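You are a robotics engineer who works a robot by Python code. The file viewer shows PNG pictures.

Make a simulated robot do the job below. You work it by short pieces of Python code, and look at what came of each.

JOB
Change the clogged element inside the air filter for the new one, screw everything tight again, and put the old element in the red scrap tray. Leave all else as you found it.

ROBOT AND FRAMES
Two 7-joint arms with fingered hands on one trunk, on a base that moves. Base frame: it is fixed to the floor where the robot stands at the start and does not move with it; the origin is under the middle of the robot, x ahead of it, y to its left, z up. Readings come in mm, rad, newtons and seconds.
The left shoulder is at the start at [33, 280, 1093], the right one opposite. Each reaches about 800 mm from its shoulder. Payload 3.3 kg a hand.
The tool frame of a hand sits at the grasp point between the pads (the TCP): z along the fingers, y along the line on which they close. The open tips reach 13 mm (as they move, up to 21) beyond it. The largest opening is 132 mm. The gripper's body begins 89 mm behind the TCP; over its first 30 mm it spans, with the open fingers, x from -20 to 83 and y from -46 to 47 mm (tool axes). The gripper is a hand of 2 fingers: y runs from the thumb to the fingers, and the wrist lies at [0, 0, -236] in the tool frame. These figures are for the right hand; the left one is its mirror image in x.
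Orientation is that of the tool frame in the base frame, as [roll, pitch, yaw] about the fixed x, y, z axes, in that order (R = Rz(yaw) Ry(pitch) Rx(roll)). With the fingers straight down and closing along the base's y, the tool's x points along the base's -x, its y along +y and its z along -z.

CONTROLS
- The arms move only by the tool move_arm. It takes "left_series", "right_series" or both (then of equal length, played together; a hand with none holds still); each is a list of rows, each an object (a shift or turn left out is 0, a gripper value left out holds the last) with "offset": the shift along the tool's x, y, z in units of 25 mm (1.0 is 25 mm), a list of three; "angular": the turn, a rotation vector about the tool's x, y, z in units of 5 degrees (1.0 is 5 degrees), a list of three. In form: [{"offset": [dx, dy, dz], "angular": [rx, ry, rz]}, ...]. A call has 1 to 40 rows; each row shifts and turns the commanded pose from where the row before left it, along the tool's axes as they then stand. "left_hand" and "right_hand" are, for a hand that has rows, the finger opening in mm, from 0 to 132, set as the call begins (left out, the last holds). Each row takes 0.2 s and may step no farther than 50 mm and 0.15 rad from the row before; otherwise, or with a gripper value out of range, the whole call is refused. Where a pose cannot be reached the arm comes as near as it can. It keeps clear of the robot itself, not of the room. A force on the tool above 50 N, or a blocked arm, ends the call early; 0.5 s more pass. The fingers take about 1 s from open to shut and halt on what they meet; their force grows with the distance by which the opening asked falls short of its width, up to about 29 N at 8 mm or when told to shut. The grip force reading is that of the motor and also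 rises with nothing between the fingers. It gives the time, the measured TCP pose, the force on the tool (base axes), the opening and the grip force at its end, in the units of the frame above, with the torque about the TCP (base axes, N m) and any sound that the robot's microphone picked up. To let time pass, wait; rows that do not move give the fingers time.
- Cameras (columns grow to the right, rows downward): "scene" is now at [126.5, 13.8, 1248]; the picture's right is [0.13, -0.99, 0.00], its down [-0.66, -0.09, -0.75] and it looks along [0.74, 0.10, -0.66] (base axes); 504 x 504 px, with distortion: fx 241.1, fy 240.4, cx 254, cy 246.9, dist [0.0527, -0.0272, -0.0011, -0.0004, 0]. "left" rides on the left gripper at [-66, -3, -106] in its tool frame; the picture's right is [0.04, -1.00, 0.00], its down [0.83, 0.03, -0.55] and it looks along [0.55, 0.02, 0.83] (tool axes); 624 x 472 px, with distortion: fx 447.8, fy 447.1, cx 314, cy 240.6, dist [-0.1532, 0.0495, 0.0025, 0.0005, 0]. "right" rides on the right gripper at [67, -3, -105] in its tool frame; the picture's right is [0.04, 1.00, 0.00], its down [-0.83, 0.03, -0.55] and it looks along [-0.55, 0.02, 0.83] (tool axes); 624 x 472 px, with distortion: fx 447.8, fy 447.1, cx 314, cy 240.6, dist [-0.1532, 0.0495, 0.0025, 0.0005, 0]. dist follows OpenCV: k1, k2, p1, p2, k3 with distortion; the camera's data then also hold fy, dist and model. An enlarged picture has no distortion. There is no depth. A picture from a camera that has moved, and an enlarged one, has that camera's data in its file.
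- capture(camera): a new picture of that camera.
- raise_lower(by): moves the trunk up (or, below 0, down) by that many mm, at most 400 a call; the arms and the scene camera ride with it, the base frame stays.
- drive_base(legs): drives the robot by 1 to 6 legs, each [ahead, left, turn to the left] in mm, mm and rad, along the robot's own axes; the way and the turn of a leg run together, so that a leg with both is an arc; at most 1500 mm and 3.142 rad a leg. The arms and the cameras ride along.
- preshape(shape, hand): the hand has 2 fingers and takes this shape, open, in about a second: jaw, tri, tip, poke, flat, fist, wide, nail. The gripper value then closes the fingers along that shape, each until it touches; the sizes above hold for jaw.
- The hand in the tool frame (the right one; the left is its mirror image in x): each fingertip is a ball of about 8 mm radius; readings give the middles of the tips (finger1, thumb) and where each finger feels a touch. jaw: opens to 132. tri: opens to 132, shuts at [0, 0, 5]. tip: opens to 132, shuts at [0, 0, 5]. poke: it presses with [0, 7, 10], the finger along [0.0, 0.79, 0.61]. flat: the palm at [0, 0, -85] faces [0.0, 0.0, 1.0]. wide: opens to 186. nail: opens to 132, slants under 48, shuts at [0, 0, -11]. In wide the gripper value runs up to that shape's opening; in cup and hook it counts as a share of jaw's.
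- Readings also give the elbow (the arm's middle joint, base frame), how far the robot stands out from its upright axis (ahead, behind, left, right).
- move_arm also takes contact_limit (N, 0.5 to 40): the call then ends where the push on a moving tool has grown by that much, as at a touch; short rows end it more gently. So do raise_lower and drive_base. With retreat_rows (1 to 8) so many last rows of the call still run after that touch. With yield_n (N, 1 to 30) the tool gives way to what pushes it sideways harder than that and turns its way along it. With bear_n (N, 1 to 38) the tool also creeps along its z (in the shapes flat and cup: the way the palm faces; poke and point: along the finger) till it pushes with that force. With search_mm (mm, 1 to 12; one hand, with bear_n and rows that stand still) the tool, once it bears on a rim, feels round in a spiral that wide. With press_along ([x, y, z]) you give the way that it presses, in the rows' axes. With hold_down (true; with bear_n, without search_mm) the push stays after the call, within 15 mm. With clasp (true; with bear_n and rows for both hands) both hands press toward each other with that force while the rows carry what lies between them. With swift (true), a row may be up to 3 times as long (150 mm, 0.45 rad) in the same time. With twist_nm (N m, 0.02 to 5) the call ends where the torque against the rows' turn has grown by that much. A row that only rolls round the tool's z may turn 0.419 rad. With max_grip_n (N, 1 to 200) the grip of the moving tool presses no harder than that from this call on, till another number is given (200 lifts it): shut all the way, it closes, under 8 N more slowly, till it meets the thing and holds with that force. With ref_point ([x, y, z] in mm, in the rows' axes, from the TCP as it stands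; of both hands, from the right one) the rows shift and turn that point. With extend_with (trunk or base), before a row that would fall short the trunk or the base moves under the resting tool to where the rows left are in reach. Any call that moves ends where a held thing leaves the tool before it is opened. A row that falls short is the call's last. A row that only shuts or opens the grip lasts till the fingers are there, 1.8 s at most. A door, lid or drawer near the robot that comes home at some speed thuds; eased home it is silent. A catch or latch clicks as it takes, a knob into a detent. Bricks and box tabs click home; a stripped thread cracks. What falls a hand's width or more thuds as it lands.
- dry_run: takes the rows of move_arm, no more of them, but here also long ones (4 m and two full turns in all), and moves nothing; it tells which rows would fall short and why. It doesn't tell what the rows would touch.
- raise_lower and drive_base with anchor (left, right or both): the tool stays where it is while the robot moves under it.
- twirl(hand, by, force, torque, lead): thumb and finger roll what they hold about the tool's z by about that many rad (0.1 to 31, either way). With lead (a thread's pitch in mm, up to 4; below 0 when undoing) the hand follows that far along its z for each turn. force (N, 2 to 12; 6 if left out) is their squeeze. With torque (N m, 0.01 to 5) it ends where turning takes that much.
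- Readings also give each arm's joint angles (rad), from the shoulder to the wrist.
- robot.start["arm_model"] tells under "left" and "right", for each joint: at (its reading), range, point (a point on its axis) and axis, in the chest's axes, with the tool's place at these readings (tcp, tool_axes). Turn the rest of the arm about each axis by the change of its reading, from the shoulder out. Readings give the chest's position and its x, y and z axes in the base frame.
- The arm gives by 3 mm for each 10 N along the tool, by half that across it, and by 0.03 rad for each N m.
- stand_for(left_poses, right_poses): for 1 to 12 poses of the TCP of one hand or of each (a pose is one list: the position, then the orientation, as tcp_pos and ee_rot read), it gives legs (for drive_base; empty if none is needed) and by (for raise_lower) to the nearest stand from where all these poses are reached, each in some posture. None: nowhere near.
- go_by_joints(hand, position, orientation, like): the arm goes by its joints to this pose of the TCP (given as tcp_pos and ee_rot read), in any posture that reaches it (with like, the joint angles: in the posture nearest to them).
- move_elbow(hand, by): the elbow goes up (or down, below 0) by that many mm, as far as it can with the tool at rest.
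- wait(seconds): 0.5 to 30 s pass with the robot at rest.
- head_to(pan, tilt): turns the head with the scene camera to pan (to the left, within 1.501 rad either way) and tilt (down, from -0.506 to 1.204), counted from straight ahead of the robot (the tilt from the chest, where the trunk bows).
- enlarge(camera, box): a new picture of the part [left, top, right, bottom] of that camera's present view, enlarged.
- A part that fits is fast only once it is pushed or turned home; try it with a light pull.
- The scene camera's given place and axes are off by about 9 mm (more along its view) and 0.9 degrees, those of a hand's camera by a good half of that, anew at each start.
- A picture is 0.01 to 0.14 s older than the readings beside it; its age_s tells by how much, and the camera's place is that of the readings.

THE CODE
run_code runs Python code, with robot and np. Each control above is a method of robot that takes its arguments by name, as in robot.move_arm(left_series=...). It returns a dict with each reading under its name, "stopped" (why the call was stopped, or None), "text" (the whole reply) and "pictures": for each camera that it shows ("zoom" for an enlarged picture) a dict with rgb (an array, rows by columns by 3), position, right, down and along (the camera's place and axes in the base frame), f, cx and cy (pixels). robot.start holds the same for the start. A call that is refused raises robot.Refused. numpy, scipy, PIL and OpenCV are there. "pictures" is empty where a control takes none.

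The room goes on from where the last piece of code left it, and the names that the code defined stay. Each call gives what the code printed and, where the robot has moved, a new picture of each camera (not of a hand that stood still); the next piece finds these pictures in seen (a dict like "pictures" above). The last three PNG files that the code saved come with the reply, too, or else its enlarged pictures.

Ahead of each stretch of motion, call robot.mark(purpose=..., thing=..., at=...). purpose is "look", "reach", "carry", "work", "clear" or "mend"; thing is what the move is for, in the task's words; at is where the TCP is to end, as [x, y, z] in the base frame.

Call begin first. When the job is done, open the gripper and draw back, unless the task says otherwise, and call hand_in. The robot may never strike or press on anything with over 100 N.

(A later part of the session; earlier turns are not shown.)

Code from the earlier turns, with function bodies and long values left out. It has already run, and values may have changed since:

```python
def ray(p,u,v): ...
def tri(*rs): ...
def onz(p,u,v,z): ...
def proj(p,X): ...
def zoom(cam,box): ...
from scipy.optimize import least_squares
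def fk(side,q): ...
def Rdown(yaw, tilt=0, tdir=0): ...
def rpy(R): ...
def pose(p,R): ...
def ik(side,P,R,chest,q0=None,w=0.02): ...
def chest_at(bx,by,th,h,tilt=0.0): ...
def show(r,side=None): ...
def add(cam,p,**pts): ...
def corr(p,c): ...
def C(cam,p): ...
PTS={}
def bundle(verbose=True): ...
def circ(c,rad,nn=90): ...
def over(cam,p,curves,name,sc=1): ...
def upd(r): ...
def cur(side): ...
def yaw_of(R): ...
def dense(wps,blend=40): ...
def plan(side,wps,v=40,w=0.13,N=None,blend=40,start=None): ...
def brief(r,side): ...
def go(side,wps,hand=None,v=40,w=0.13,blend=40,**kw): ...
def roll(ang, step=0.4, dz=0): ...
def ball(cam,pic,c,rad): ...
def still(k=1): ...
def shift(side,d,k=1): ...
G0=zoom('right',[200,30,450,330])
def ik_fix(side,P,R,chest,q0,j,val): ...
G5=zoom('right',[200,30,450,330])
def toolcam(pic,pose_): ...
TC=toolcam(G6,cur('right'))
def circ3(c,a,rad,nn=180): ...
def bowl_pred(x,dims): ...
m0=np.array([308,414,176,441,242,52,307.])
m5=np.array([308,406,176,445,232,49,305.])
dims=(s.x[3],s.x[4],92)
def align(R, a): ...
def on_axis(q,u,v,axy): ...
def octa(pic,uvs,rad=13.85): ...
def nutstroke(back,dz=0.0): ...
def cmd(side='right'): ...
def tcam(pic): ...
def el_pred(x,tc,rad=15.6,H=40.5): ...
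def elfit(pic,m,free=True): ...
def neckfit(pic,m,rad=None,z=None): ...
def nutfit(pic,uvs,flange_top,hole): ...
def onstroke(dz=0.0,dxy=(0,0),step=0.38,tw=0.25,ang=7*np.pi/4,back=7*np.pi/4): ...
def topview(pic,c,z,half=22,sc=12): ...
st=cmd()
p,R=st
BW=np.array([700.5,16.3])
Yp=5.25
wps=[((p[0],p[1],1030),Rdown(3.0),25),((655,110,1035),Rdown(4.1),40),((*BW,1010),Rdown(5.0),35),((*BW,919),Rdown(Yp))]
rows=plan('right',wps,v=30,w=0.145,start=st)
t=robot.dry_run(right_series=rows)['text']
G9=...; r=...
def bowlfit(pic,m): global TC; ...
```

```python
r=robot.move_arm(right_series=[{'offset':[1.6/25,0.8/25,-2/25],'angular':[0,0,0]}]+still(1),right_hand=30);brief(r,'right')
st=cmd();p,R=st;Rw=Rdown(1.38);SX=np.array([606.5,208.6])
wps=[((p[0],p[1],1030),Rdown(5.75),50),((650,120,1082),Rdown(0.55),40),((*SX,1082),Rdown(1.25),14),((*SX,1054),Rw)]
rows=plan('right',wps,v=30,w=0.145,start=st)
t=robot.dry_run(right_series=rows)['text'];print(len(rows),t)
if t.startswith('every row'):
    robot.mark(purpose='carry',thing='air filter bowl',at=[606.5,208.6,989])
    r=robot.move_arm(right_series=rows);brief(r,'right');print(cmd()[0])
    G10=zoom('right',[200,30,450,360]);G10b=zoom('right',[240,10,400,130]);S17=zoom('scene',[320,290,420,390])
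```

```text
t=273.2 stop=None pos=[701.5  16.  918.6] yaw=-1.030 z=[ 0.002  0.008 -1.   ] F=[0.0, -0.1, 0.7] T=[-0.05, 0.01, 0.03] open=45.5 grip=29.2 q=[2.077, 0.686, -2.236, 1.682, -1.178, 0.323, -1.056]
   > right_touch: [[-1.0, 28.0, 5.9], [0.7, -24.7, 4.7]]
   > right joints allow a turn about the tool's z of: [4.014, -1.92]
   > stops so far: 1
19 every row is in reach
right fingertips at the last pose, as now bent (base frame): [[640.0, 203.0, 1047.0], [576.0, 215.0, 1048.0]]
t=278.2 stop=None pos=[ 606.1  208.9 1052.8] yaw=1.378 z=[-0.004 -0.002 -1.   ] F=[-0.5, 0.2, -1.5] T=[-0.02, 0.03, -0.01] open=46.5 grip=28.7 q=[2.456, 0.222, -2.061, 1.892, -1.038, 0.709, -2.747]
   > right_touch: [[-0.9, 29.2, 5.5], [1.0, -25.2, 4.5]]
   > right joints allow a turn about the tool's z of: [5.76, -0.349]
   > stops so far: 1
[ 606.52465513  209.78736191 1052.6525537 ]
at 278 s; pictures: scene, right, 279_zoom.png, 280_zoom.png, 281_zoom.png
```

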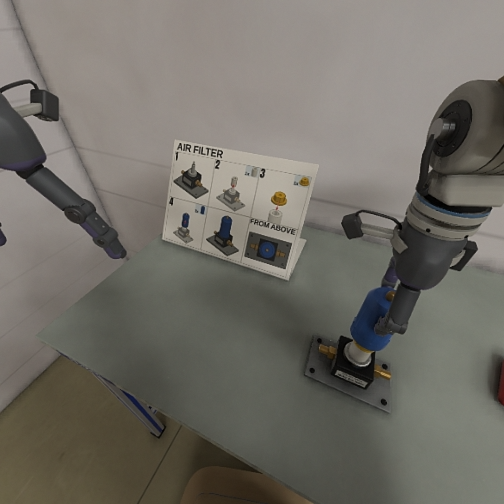

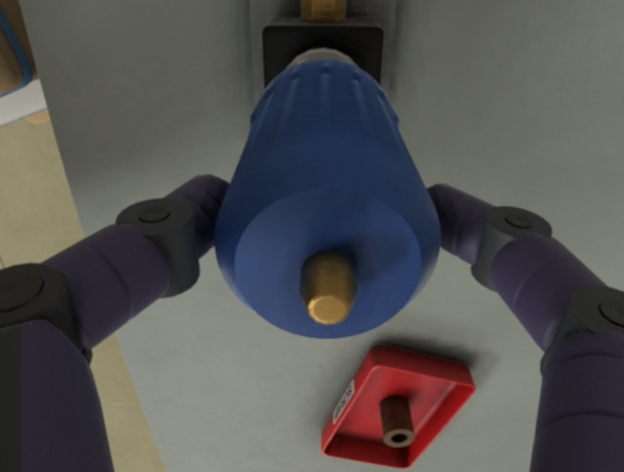

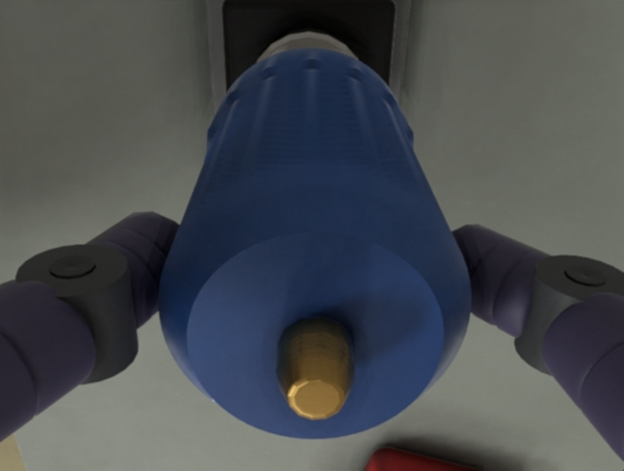

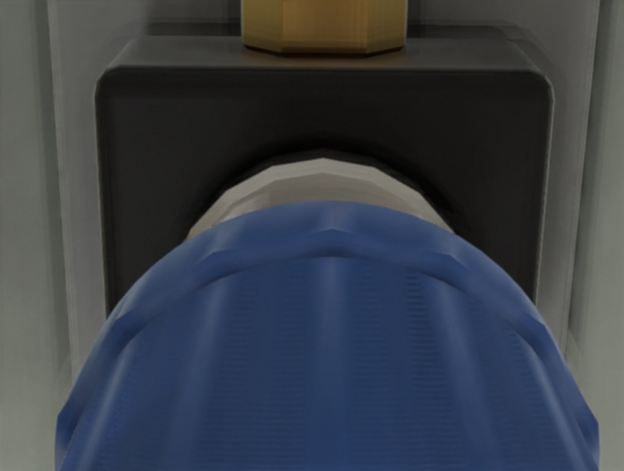

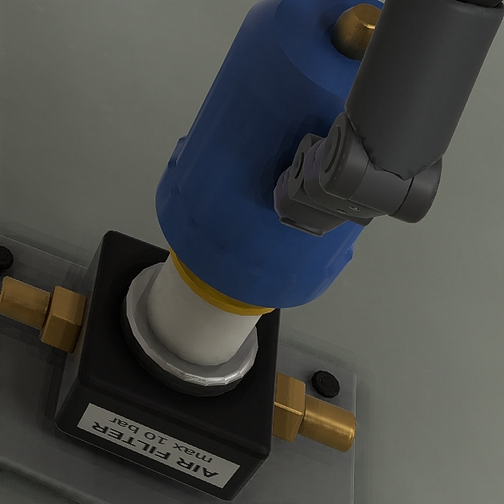

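```python
bf=bowlfit(G10,[315,398,188,443,232,47,310]);print(bf)
x=bf[0];print('bowl bottom in tool',x[:3]+90*np.array([x[3],x[4],1]))
tc=tcam(G10b);zt=1052.7-926.4
def f(y):
    c=proj(tc,circ3(np.array([y[0],y[1],zt]),np.array([0,0,1.]),21.6,720))
    return [np.min(np.linalg.norm(c-np.array(u),axis=1)) for u in[(323,157),(275,167),(373,168),(228,191),(420,193),(188,238),(455,233)]]
s=least_squares(f,[0.1,0.1]);print('neck',s.x,np.round(s.fun,1))
```

```text
(array([ 5.2300e-01,  7.2000e-01, -2.5783e+01,  2.0000e-03,  1.0000e-03]), array([ 0.7,  0.1, -0.4, -0.5, -0.1, -0. ,  0.2]))
bowl bottom in tool [ 0.703  0.81  64.217]
neck [0.69275906 0.72980583] [1.3 0.8 1.4 0.5 0.  0.5 0.8]
at 278 s; pictures: none, as the robot has not moved
```

```python
rows=[{'offset':[0,0,5/25],'angular':[0,0,0]} for _ in range(11)]+[{'offset':[0,0,2.5/25],'angular':[0,0,0]} for _ in range(6)]
r=robot.move_arm(right_series=rows,contact_limit=4);brief(r,'right');print(cmd()[0])
G11=zoom('right',[200,30,450,360]);S18=zoom('scene',[300,280,420,420])
```

```text
t=282.0 stop=stopped in row 16 (right hand): the force on the tool changed by as much as was asked; the commanded pose now lies on the row's line, as far along as the tool got pos=[605.7 208.3 988.7] yaw=1.378 z=[-0.004 -0.004 -1.   ] F=[-3.1, -2.1, -0.4] T=[-0.02, -0.04, 0.01] open=46.5 grip=29.1 q=[2.307, 0.215, -2.096, 1.962, -0.986, 0.515, -2.69]
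   > right_touch: [[-1.5, 28.3, 4.6], [1.7, -25.7, 3.6]]
   > right joints allow a turn about the tool's z of: [5.76, -0.349]
   > stops so far: 1
   > stopped in row 16 (right hand): the force on the tool changed by as much as was asked; the commanded pose now lies on the row's line, as far along as the tool got
[606.52634204 209.42100297 988.65161848]
at 282 s; pictures: scene, right, 288_zoom.png, 289_zoom.png
```

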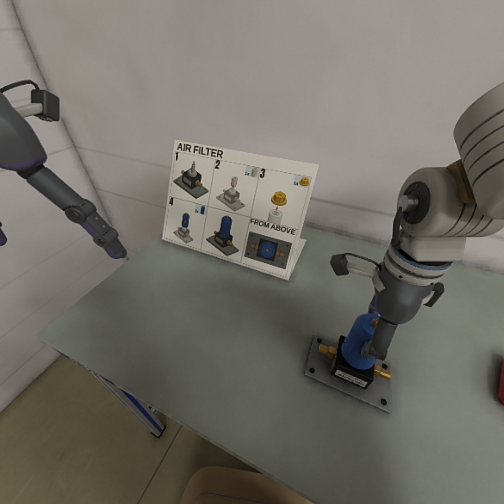

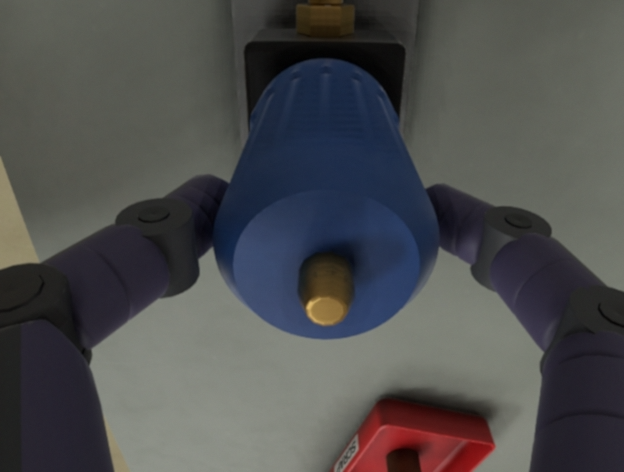

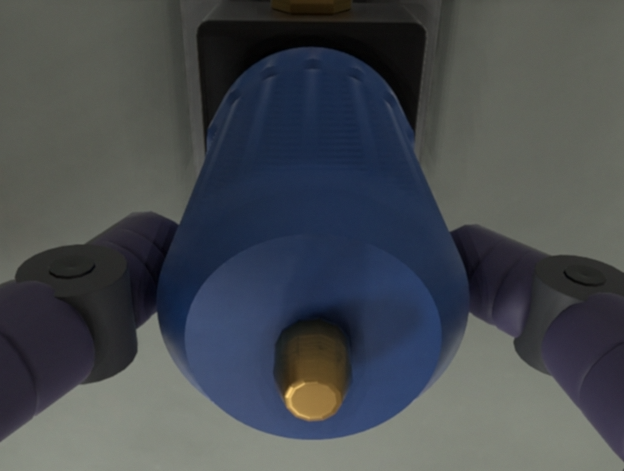

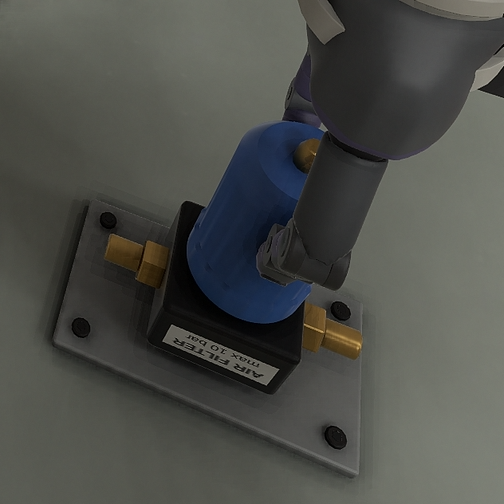

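```python
robot.mark(purpose='work',thing='air filter bowl',at=[606.5,208.8,981])
r=robot.move_arm(right_series=shift('right',(-0.4,-0.4,0))+roll(5.6,step=0.33,dz=2.2),bear_n=4,twist_nm=0.5);brief(r,'right');print(cmd()[0])
bon=[5.6]
if not r['stopped']:
    r=robot.move_arm(right_series=[{'offset':[0,0,-2.8/25],'angular':[0,0,0]}]+still(3));brief(r,'right')
G12=zoom('right',[200,30,450,360]);S19=zoom('scene',[300,280,420,420])
```

```text
t=286.3 stop=None pos=[605.9 208.8 985.3] yaw=2.060 z=[ 0.002 -0.01  -1.   ] F=[-1.3, -1.5, 3.0] T=[0.03, -0.04, 0.07] open=46.5 grip=29.4 q=[1.984, 0.291, -1.658, 1.902, -1.482, 0.358, 2.808]
   > right_touch: [[-0.8, 28.4, 5.5], [1.7, -24.6, 3.3]]
   > right joints allow a turn about the tool's z of: [0.175, -5.934]
   > stops so far: 1
[606.18195037 209.049509   984.52311706]
t=287.1 stop=None pos=[605.9 208.9 985.8] yaw=2.065 z=[ 0.    -0.008 -1.   ] F=[-1.6, -2.1, -5.1] T=[0.04, -0.04, 0.01] open=46.5 grip=28.9 q=[2.009, 0.291, -1.682, 1.909, -1.454, 0.372, 2.81]
   > left_mean force: [-0.18, -0.21, -0.09]
   > right_mean force: [-1.12, -1.1, -3.68]
   > right_touch: [[-0.9, 28.2, 4.9], [0.9, -25.0, 3.9]]
   > right joints allow a turn about the tool's z of: [0.175, -5.934]
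   > stops so far: 1
at 287 s; pictures: scene, right, 297_zoom.png, 298_zoom.png
```

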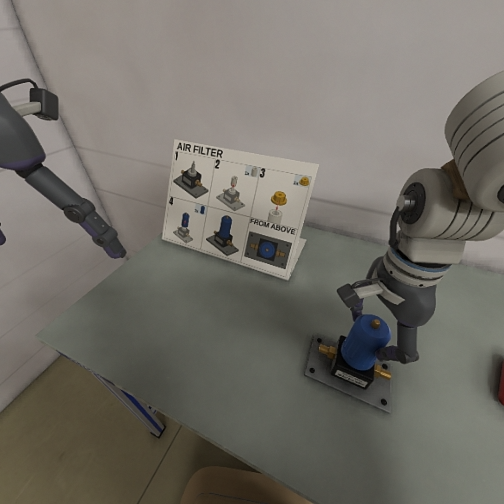

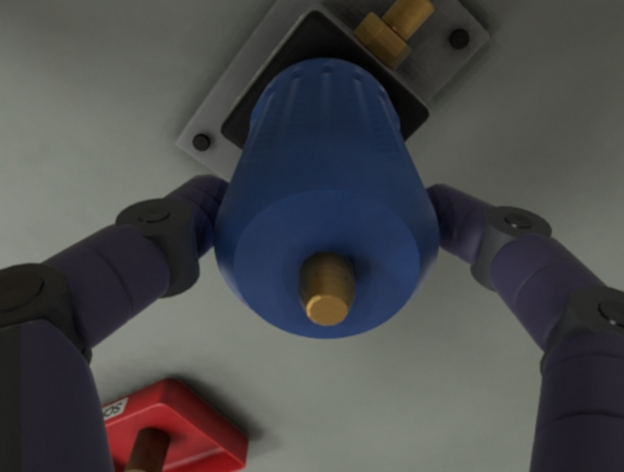

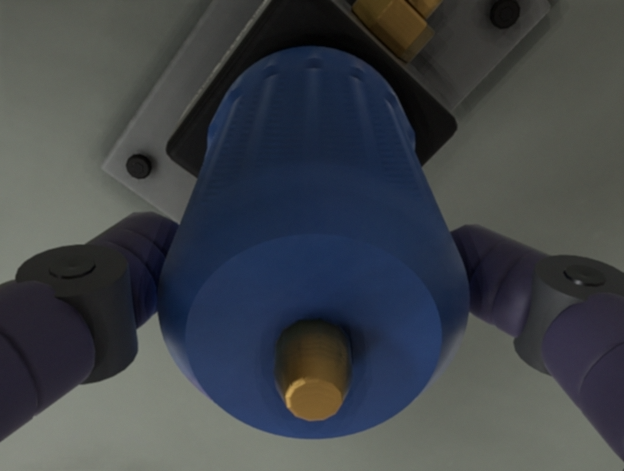

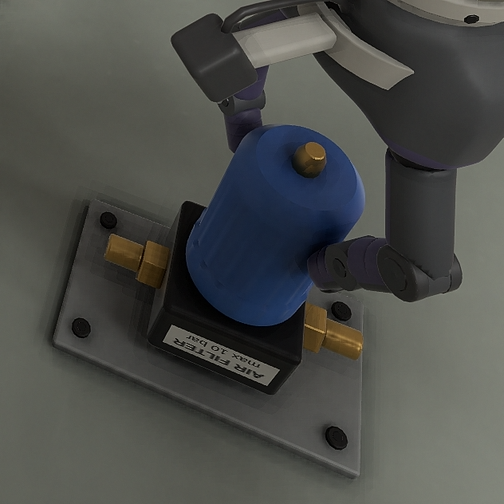

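```python
def bowlstroke(step=0.36,tw=0.5,dz=0.0,ang=5.6,back=5.6):
    r=robot.move_arm(right_series=still(1)+roll(-back,step=0.41,dz=dz),right_hand=72);upd(r)
    r=robot.move_arm(right_series=still(1),right_hand=30);upd(r);p0,R0_=cur('right');print('grip',p0,round(yaw_of(R0_),3),r['right_opening'],r.get('right_touch'),r.get('right_mean force'))
    r=robot.move_arm(right_series=roll(ang,step=step,dz=ang/2/np.pi*2.6),twist_nm=tw);brief(r,'right')
    bon.append((yaw_of(R0_)-yaw_of(cur('right')[1]))%(2*np.pi));print('total',sum(bon))
    return r
r=bowlstroke(dz=0.5)
if not r['stopped']: r=bowlstroke(step=0.28)
G13=zoom('right',[200,30,450,360]);S20=zoom('scene',[300,280,420,420])
```

```text
grip [606.5 208.3 986.6] 1.38 47.1 [[1.0, 27.4, 4.8], [-1.0, -26.2, 3.4]] [-0.33, 0.2, 0.05]
t=296.7 stop=None pos=[605.4 210.  984.1] yaw=2.064 z=[ 0.    -0.003 -1.   ] F=[-2.0, -1.2, 0.0] T=[0.02, 0.02, 0.08] open=47.4 grip=28.8 q=[2.155, 0.267, -1.901, 1.943, -1.215, 0.435, 2.861]
   > right_touch: [[0.8, 27.8, 5.4], [-1.0, -25.9, 4.0]]
   > right joints allow a turn about the tool's z of: [0.175, -5.934]
   > stops so far: 1
total 11.199185307179587
grip [607.2 208.1 985.5] 1.379 47.2 [[0.0, 26.7, 5.8], [-0.1, -25.8, 4.1]] [-1.02, 0.2, 0.14]
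t=307.1 stop=None pos=[607.4 207.5 982.4] yaw=2.065 z=[-0.    -0.005 -1.   ] F=[-2.5, 1.2, 0.5] T=[0.04, -0.05, 0.04] open=46.5 grip=28.8 q=[2.143, 0.267, -1.894, 1.937, -1.225, 0.429, 2.85]
   > right_touch: [[-0.2, 25.7, 5.1], [0.1, -26.9, 3.8]]
   > right joints allow a turn about the tool's z of: [0.175, -5.934]
   > stops so far: 1
total 16.796370614359173
at 307 s; pictures: scene, right, 306_zoom.png, 307_zoom.png
```

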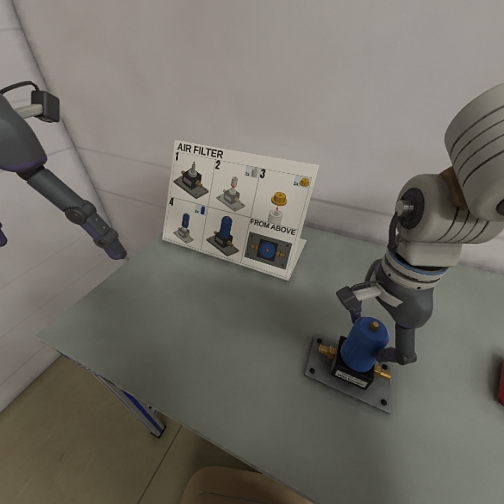

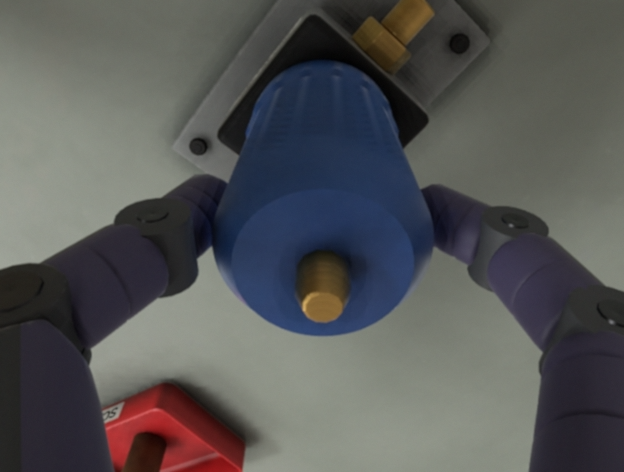

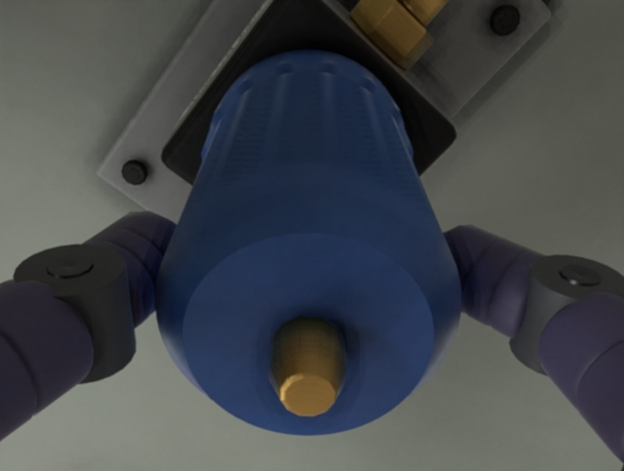

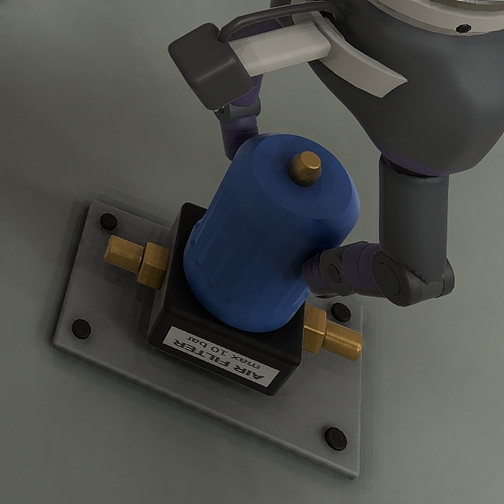

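```python
r=bowlstroke(step=0.16,tw=0.5,ang=4.4,back=4.4)
G14=zoom('right',[200,30,450,360]);S21=zoom('scene',[300,280,420,420])
```

```text
grip [606.5 209.9 984.1] 0.182 46.4 [[0.9, 28.2, 4.9], [-0.6, -25.0, 4.8]] [-0.04, 0.8, 0.26]
t=316.0 stop=stopped in row 16 (right hand): the torque grew by the amount asked; the commanded pose is now the measured one pos=[607.1 207.  982.4] yaw=-2.101 z=[ 0.002 -0.005 -1.   ] F=[0.1, -2.3, -0.1] T=[0.0, -0.02, -0.02] open=46.4 grip=28.9 q=[2.208, 0.248, -1.983, 1.951, -1.124, 0.456, 0.759]
   > right_touch: [[0.5, 26.8, 4.9], [-0.1, -27.0, 3.8]]
   > right joints allow a turn about the tool's z of: [2.269, -3.84]
   > stops so far: 1
   > stopped in row 16 (right hand): the torque grew by the amount asked; the commanded pose is now the measured one
total 19.07937061435917
at 316 s; pictures: scene, right, 312_zoom.png, 313_zoom.png
```

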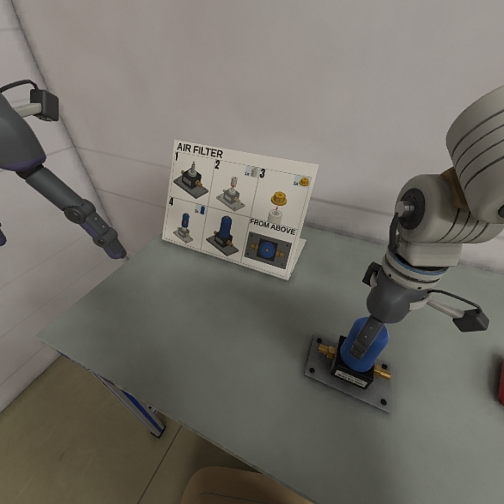

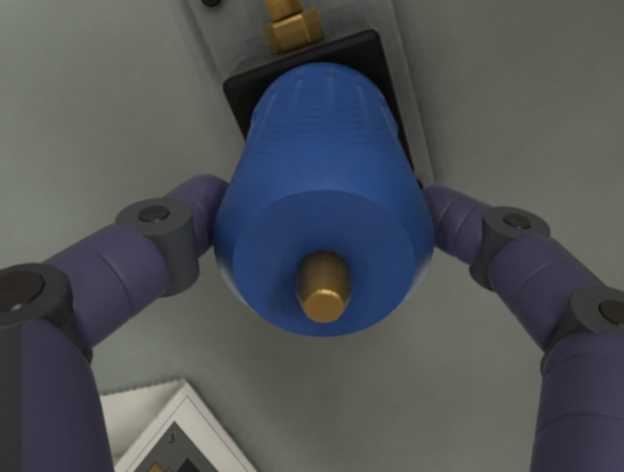

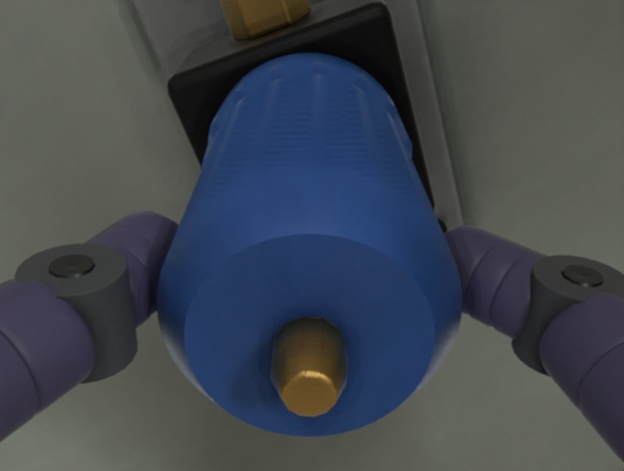

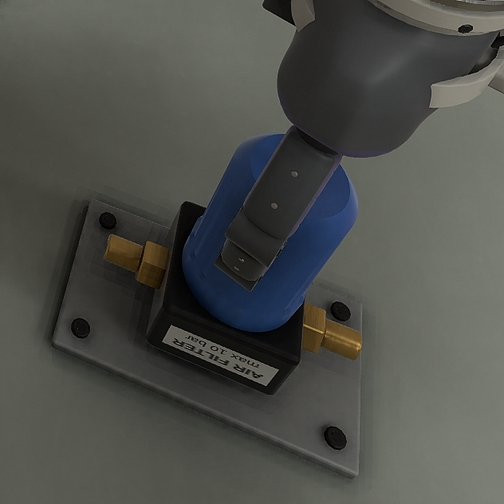

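```python
y0=yaw_of(cur('right')[1])
r=robot.move_arm(right_series=[{'offset':[0,0,0],'angular':[0,0,0.35]} for _ in range(14)],twist_nm=0.7);brief(r,'right');print(y0-yaw_of(cur('right')[1]))
G15=zoom('right',[200,30,450,360]);S22=zoom('scene',[300,280,420,420])
print(bowlfit(G15,[309,394,184,435,235,52,309]))
```

```text
t=317.4 stop=stopped in row 4 (right hand): the torque grew by the amount asked; the commanded pose is now the measured one pos=[607.  208.3 980.8] yaw=-2.165 z=[ 0.002 -0.006 -1.   ] F=[1.0, -0.9, 0.5] T=[-0.03, 0.01, 0.43] open=46.4 grip=29.1 q=[2.201, 0.248, -1.974, 1.948, -1.136, 0.452, 0.82]
   > right_touch: [[-0.8, 26.4, 5.1], [-0.1, -25.8, 3.5]]
   > right joints allow a turn about the tool's z of: [2.094, -4.014]
   > stops so far: 1
   > stopped in row 4 (right hand): the torque grew by the amount asked; the commanded pose is now the measured one
0.06400000000000006
(array([-7.5400e-01, -8.0000e-02, -2.3887e+01, -2.0000e-03,  7.0000e-03]), array([ 0. ,  1.5,  1. , -1.1, -1.5, -0. ,  0. ]))
at 317 s; pictures: scene, right, 316_zoom.png, 317_zoom.png
```

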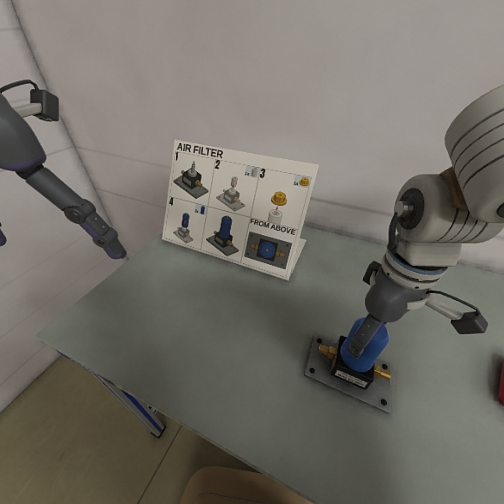

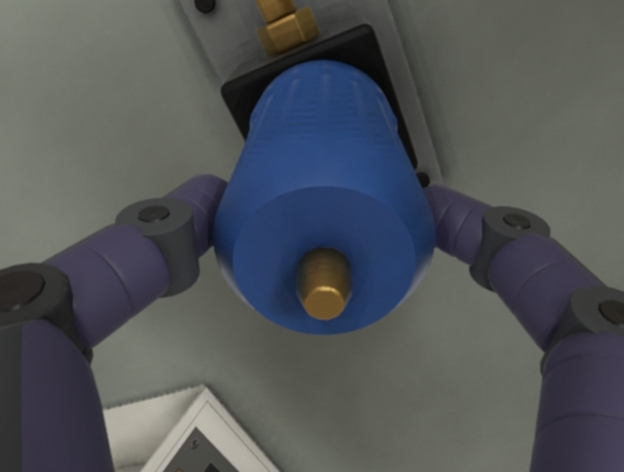

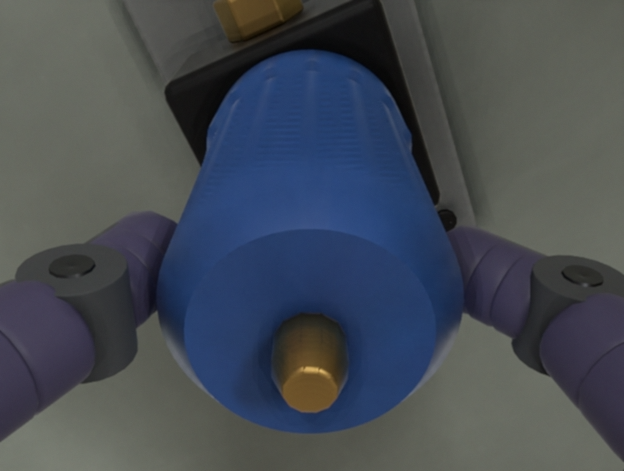

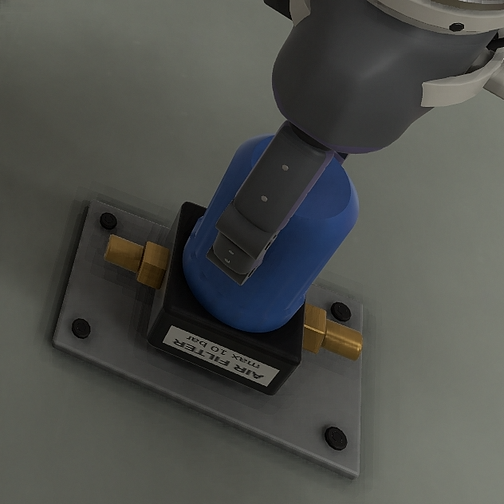

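```python
robot.mark(purpose='clear',thing='air filter bowl',at=[560,60,1140])
r=robot.move_arm(right_series=still(1),right_hand=110);upd(r)
st=cmd();p,R=st
r=robot.move_arm(right_series=plan('right',[((p[0],p[1],1085),R,35),((545,50,1140),Rdown(3.5))],v=34,start=st));brief(r,'right')
F1=zoom('scene',[295,280,425,420]);F2=zoom('right',[0,0,624,472])
q=C('scene',F1);print(proj(q,[PTS['nip']]))
```

```text
t=321.4 stop=None pos=[ 546.4   48.1 1141.1] yaw=-2.775 z=[ 0.001  0.005 -1.   ] F=[0.3, -0.3, -0.7] T=[0.02, 0.01, 0.0] open=109.4 grip=0.0 q=[2.885, 0.695, -2.138, 2.169, -1.367, 0.953, 1.042]
   > right joints allow a turn about the tool's z of: [1.92, -4.014]
   > stops so far: 1
[[308.02854893 158.43187698]]
at 321 s; pictures: scene, right, 325_zoom.png, 326_zoom.png
```

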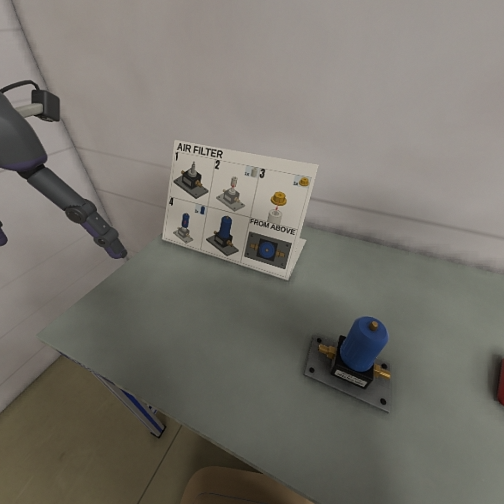

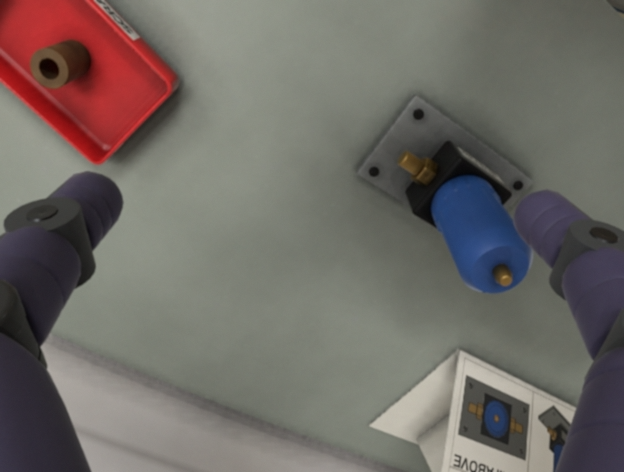

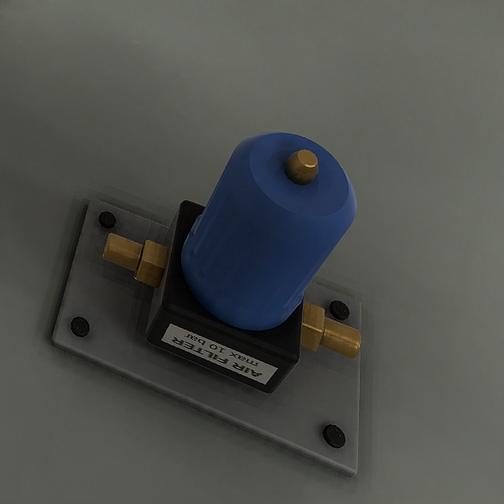

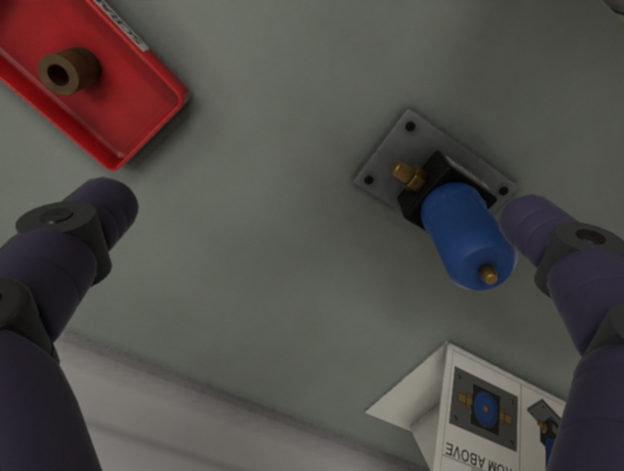

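Request:
hand_in()

```text
Handed in.
```

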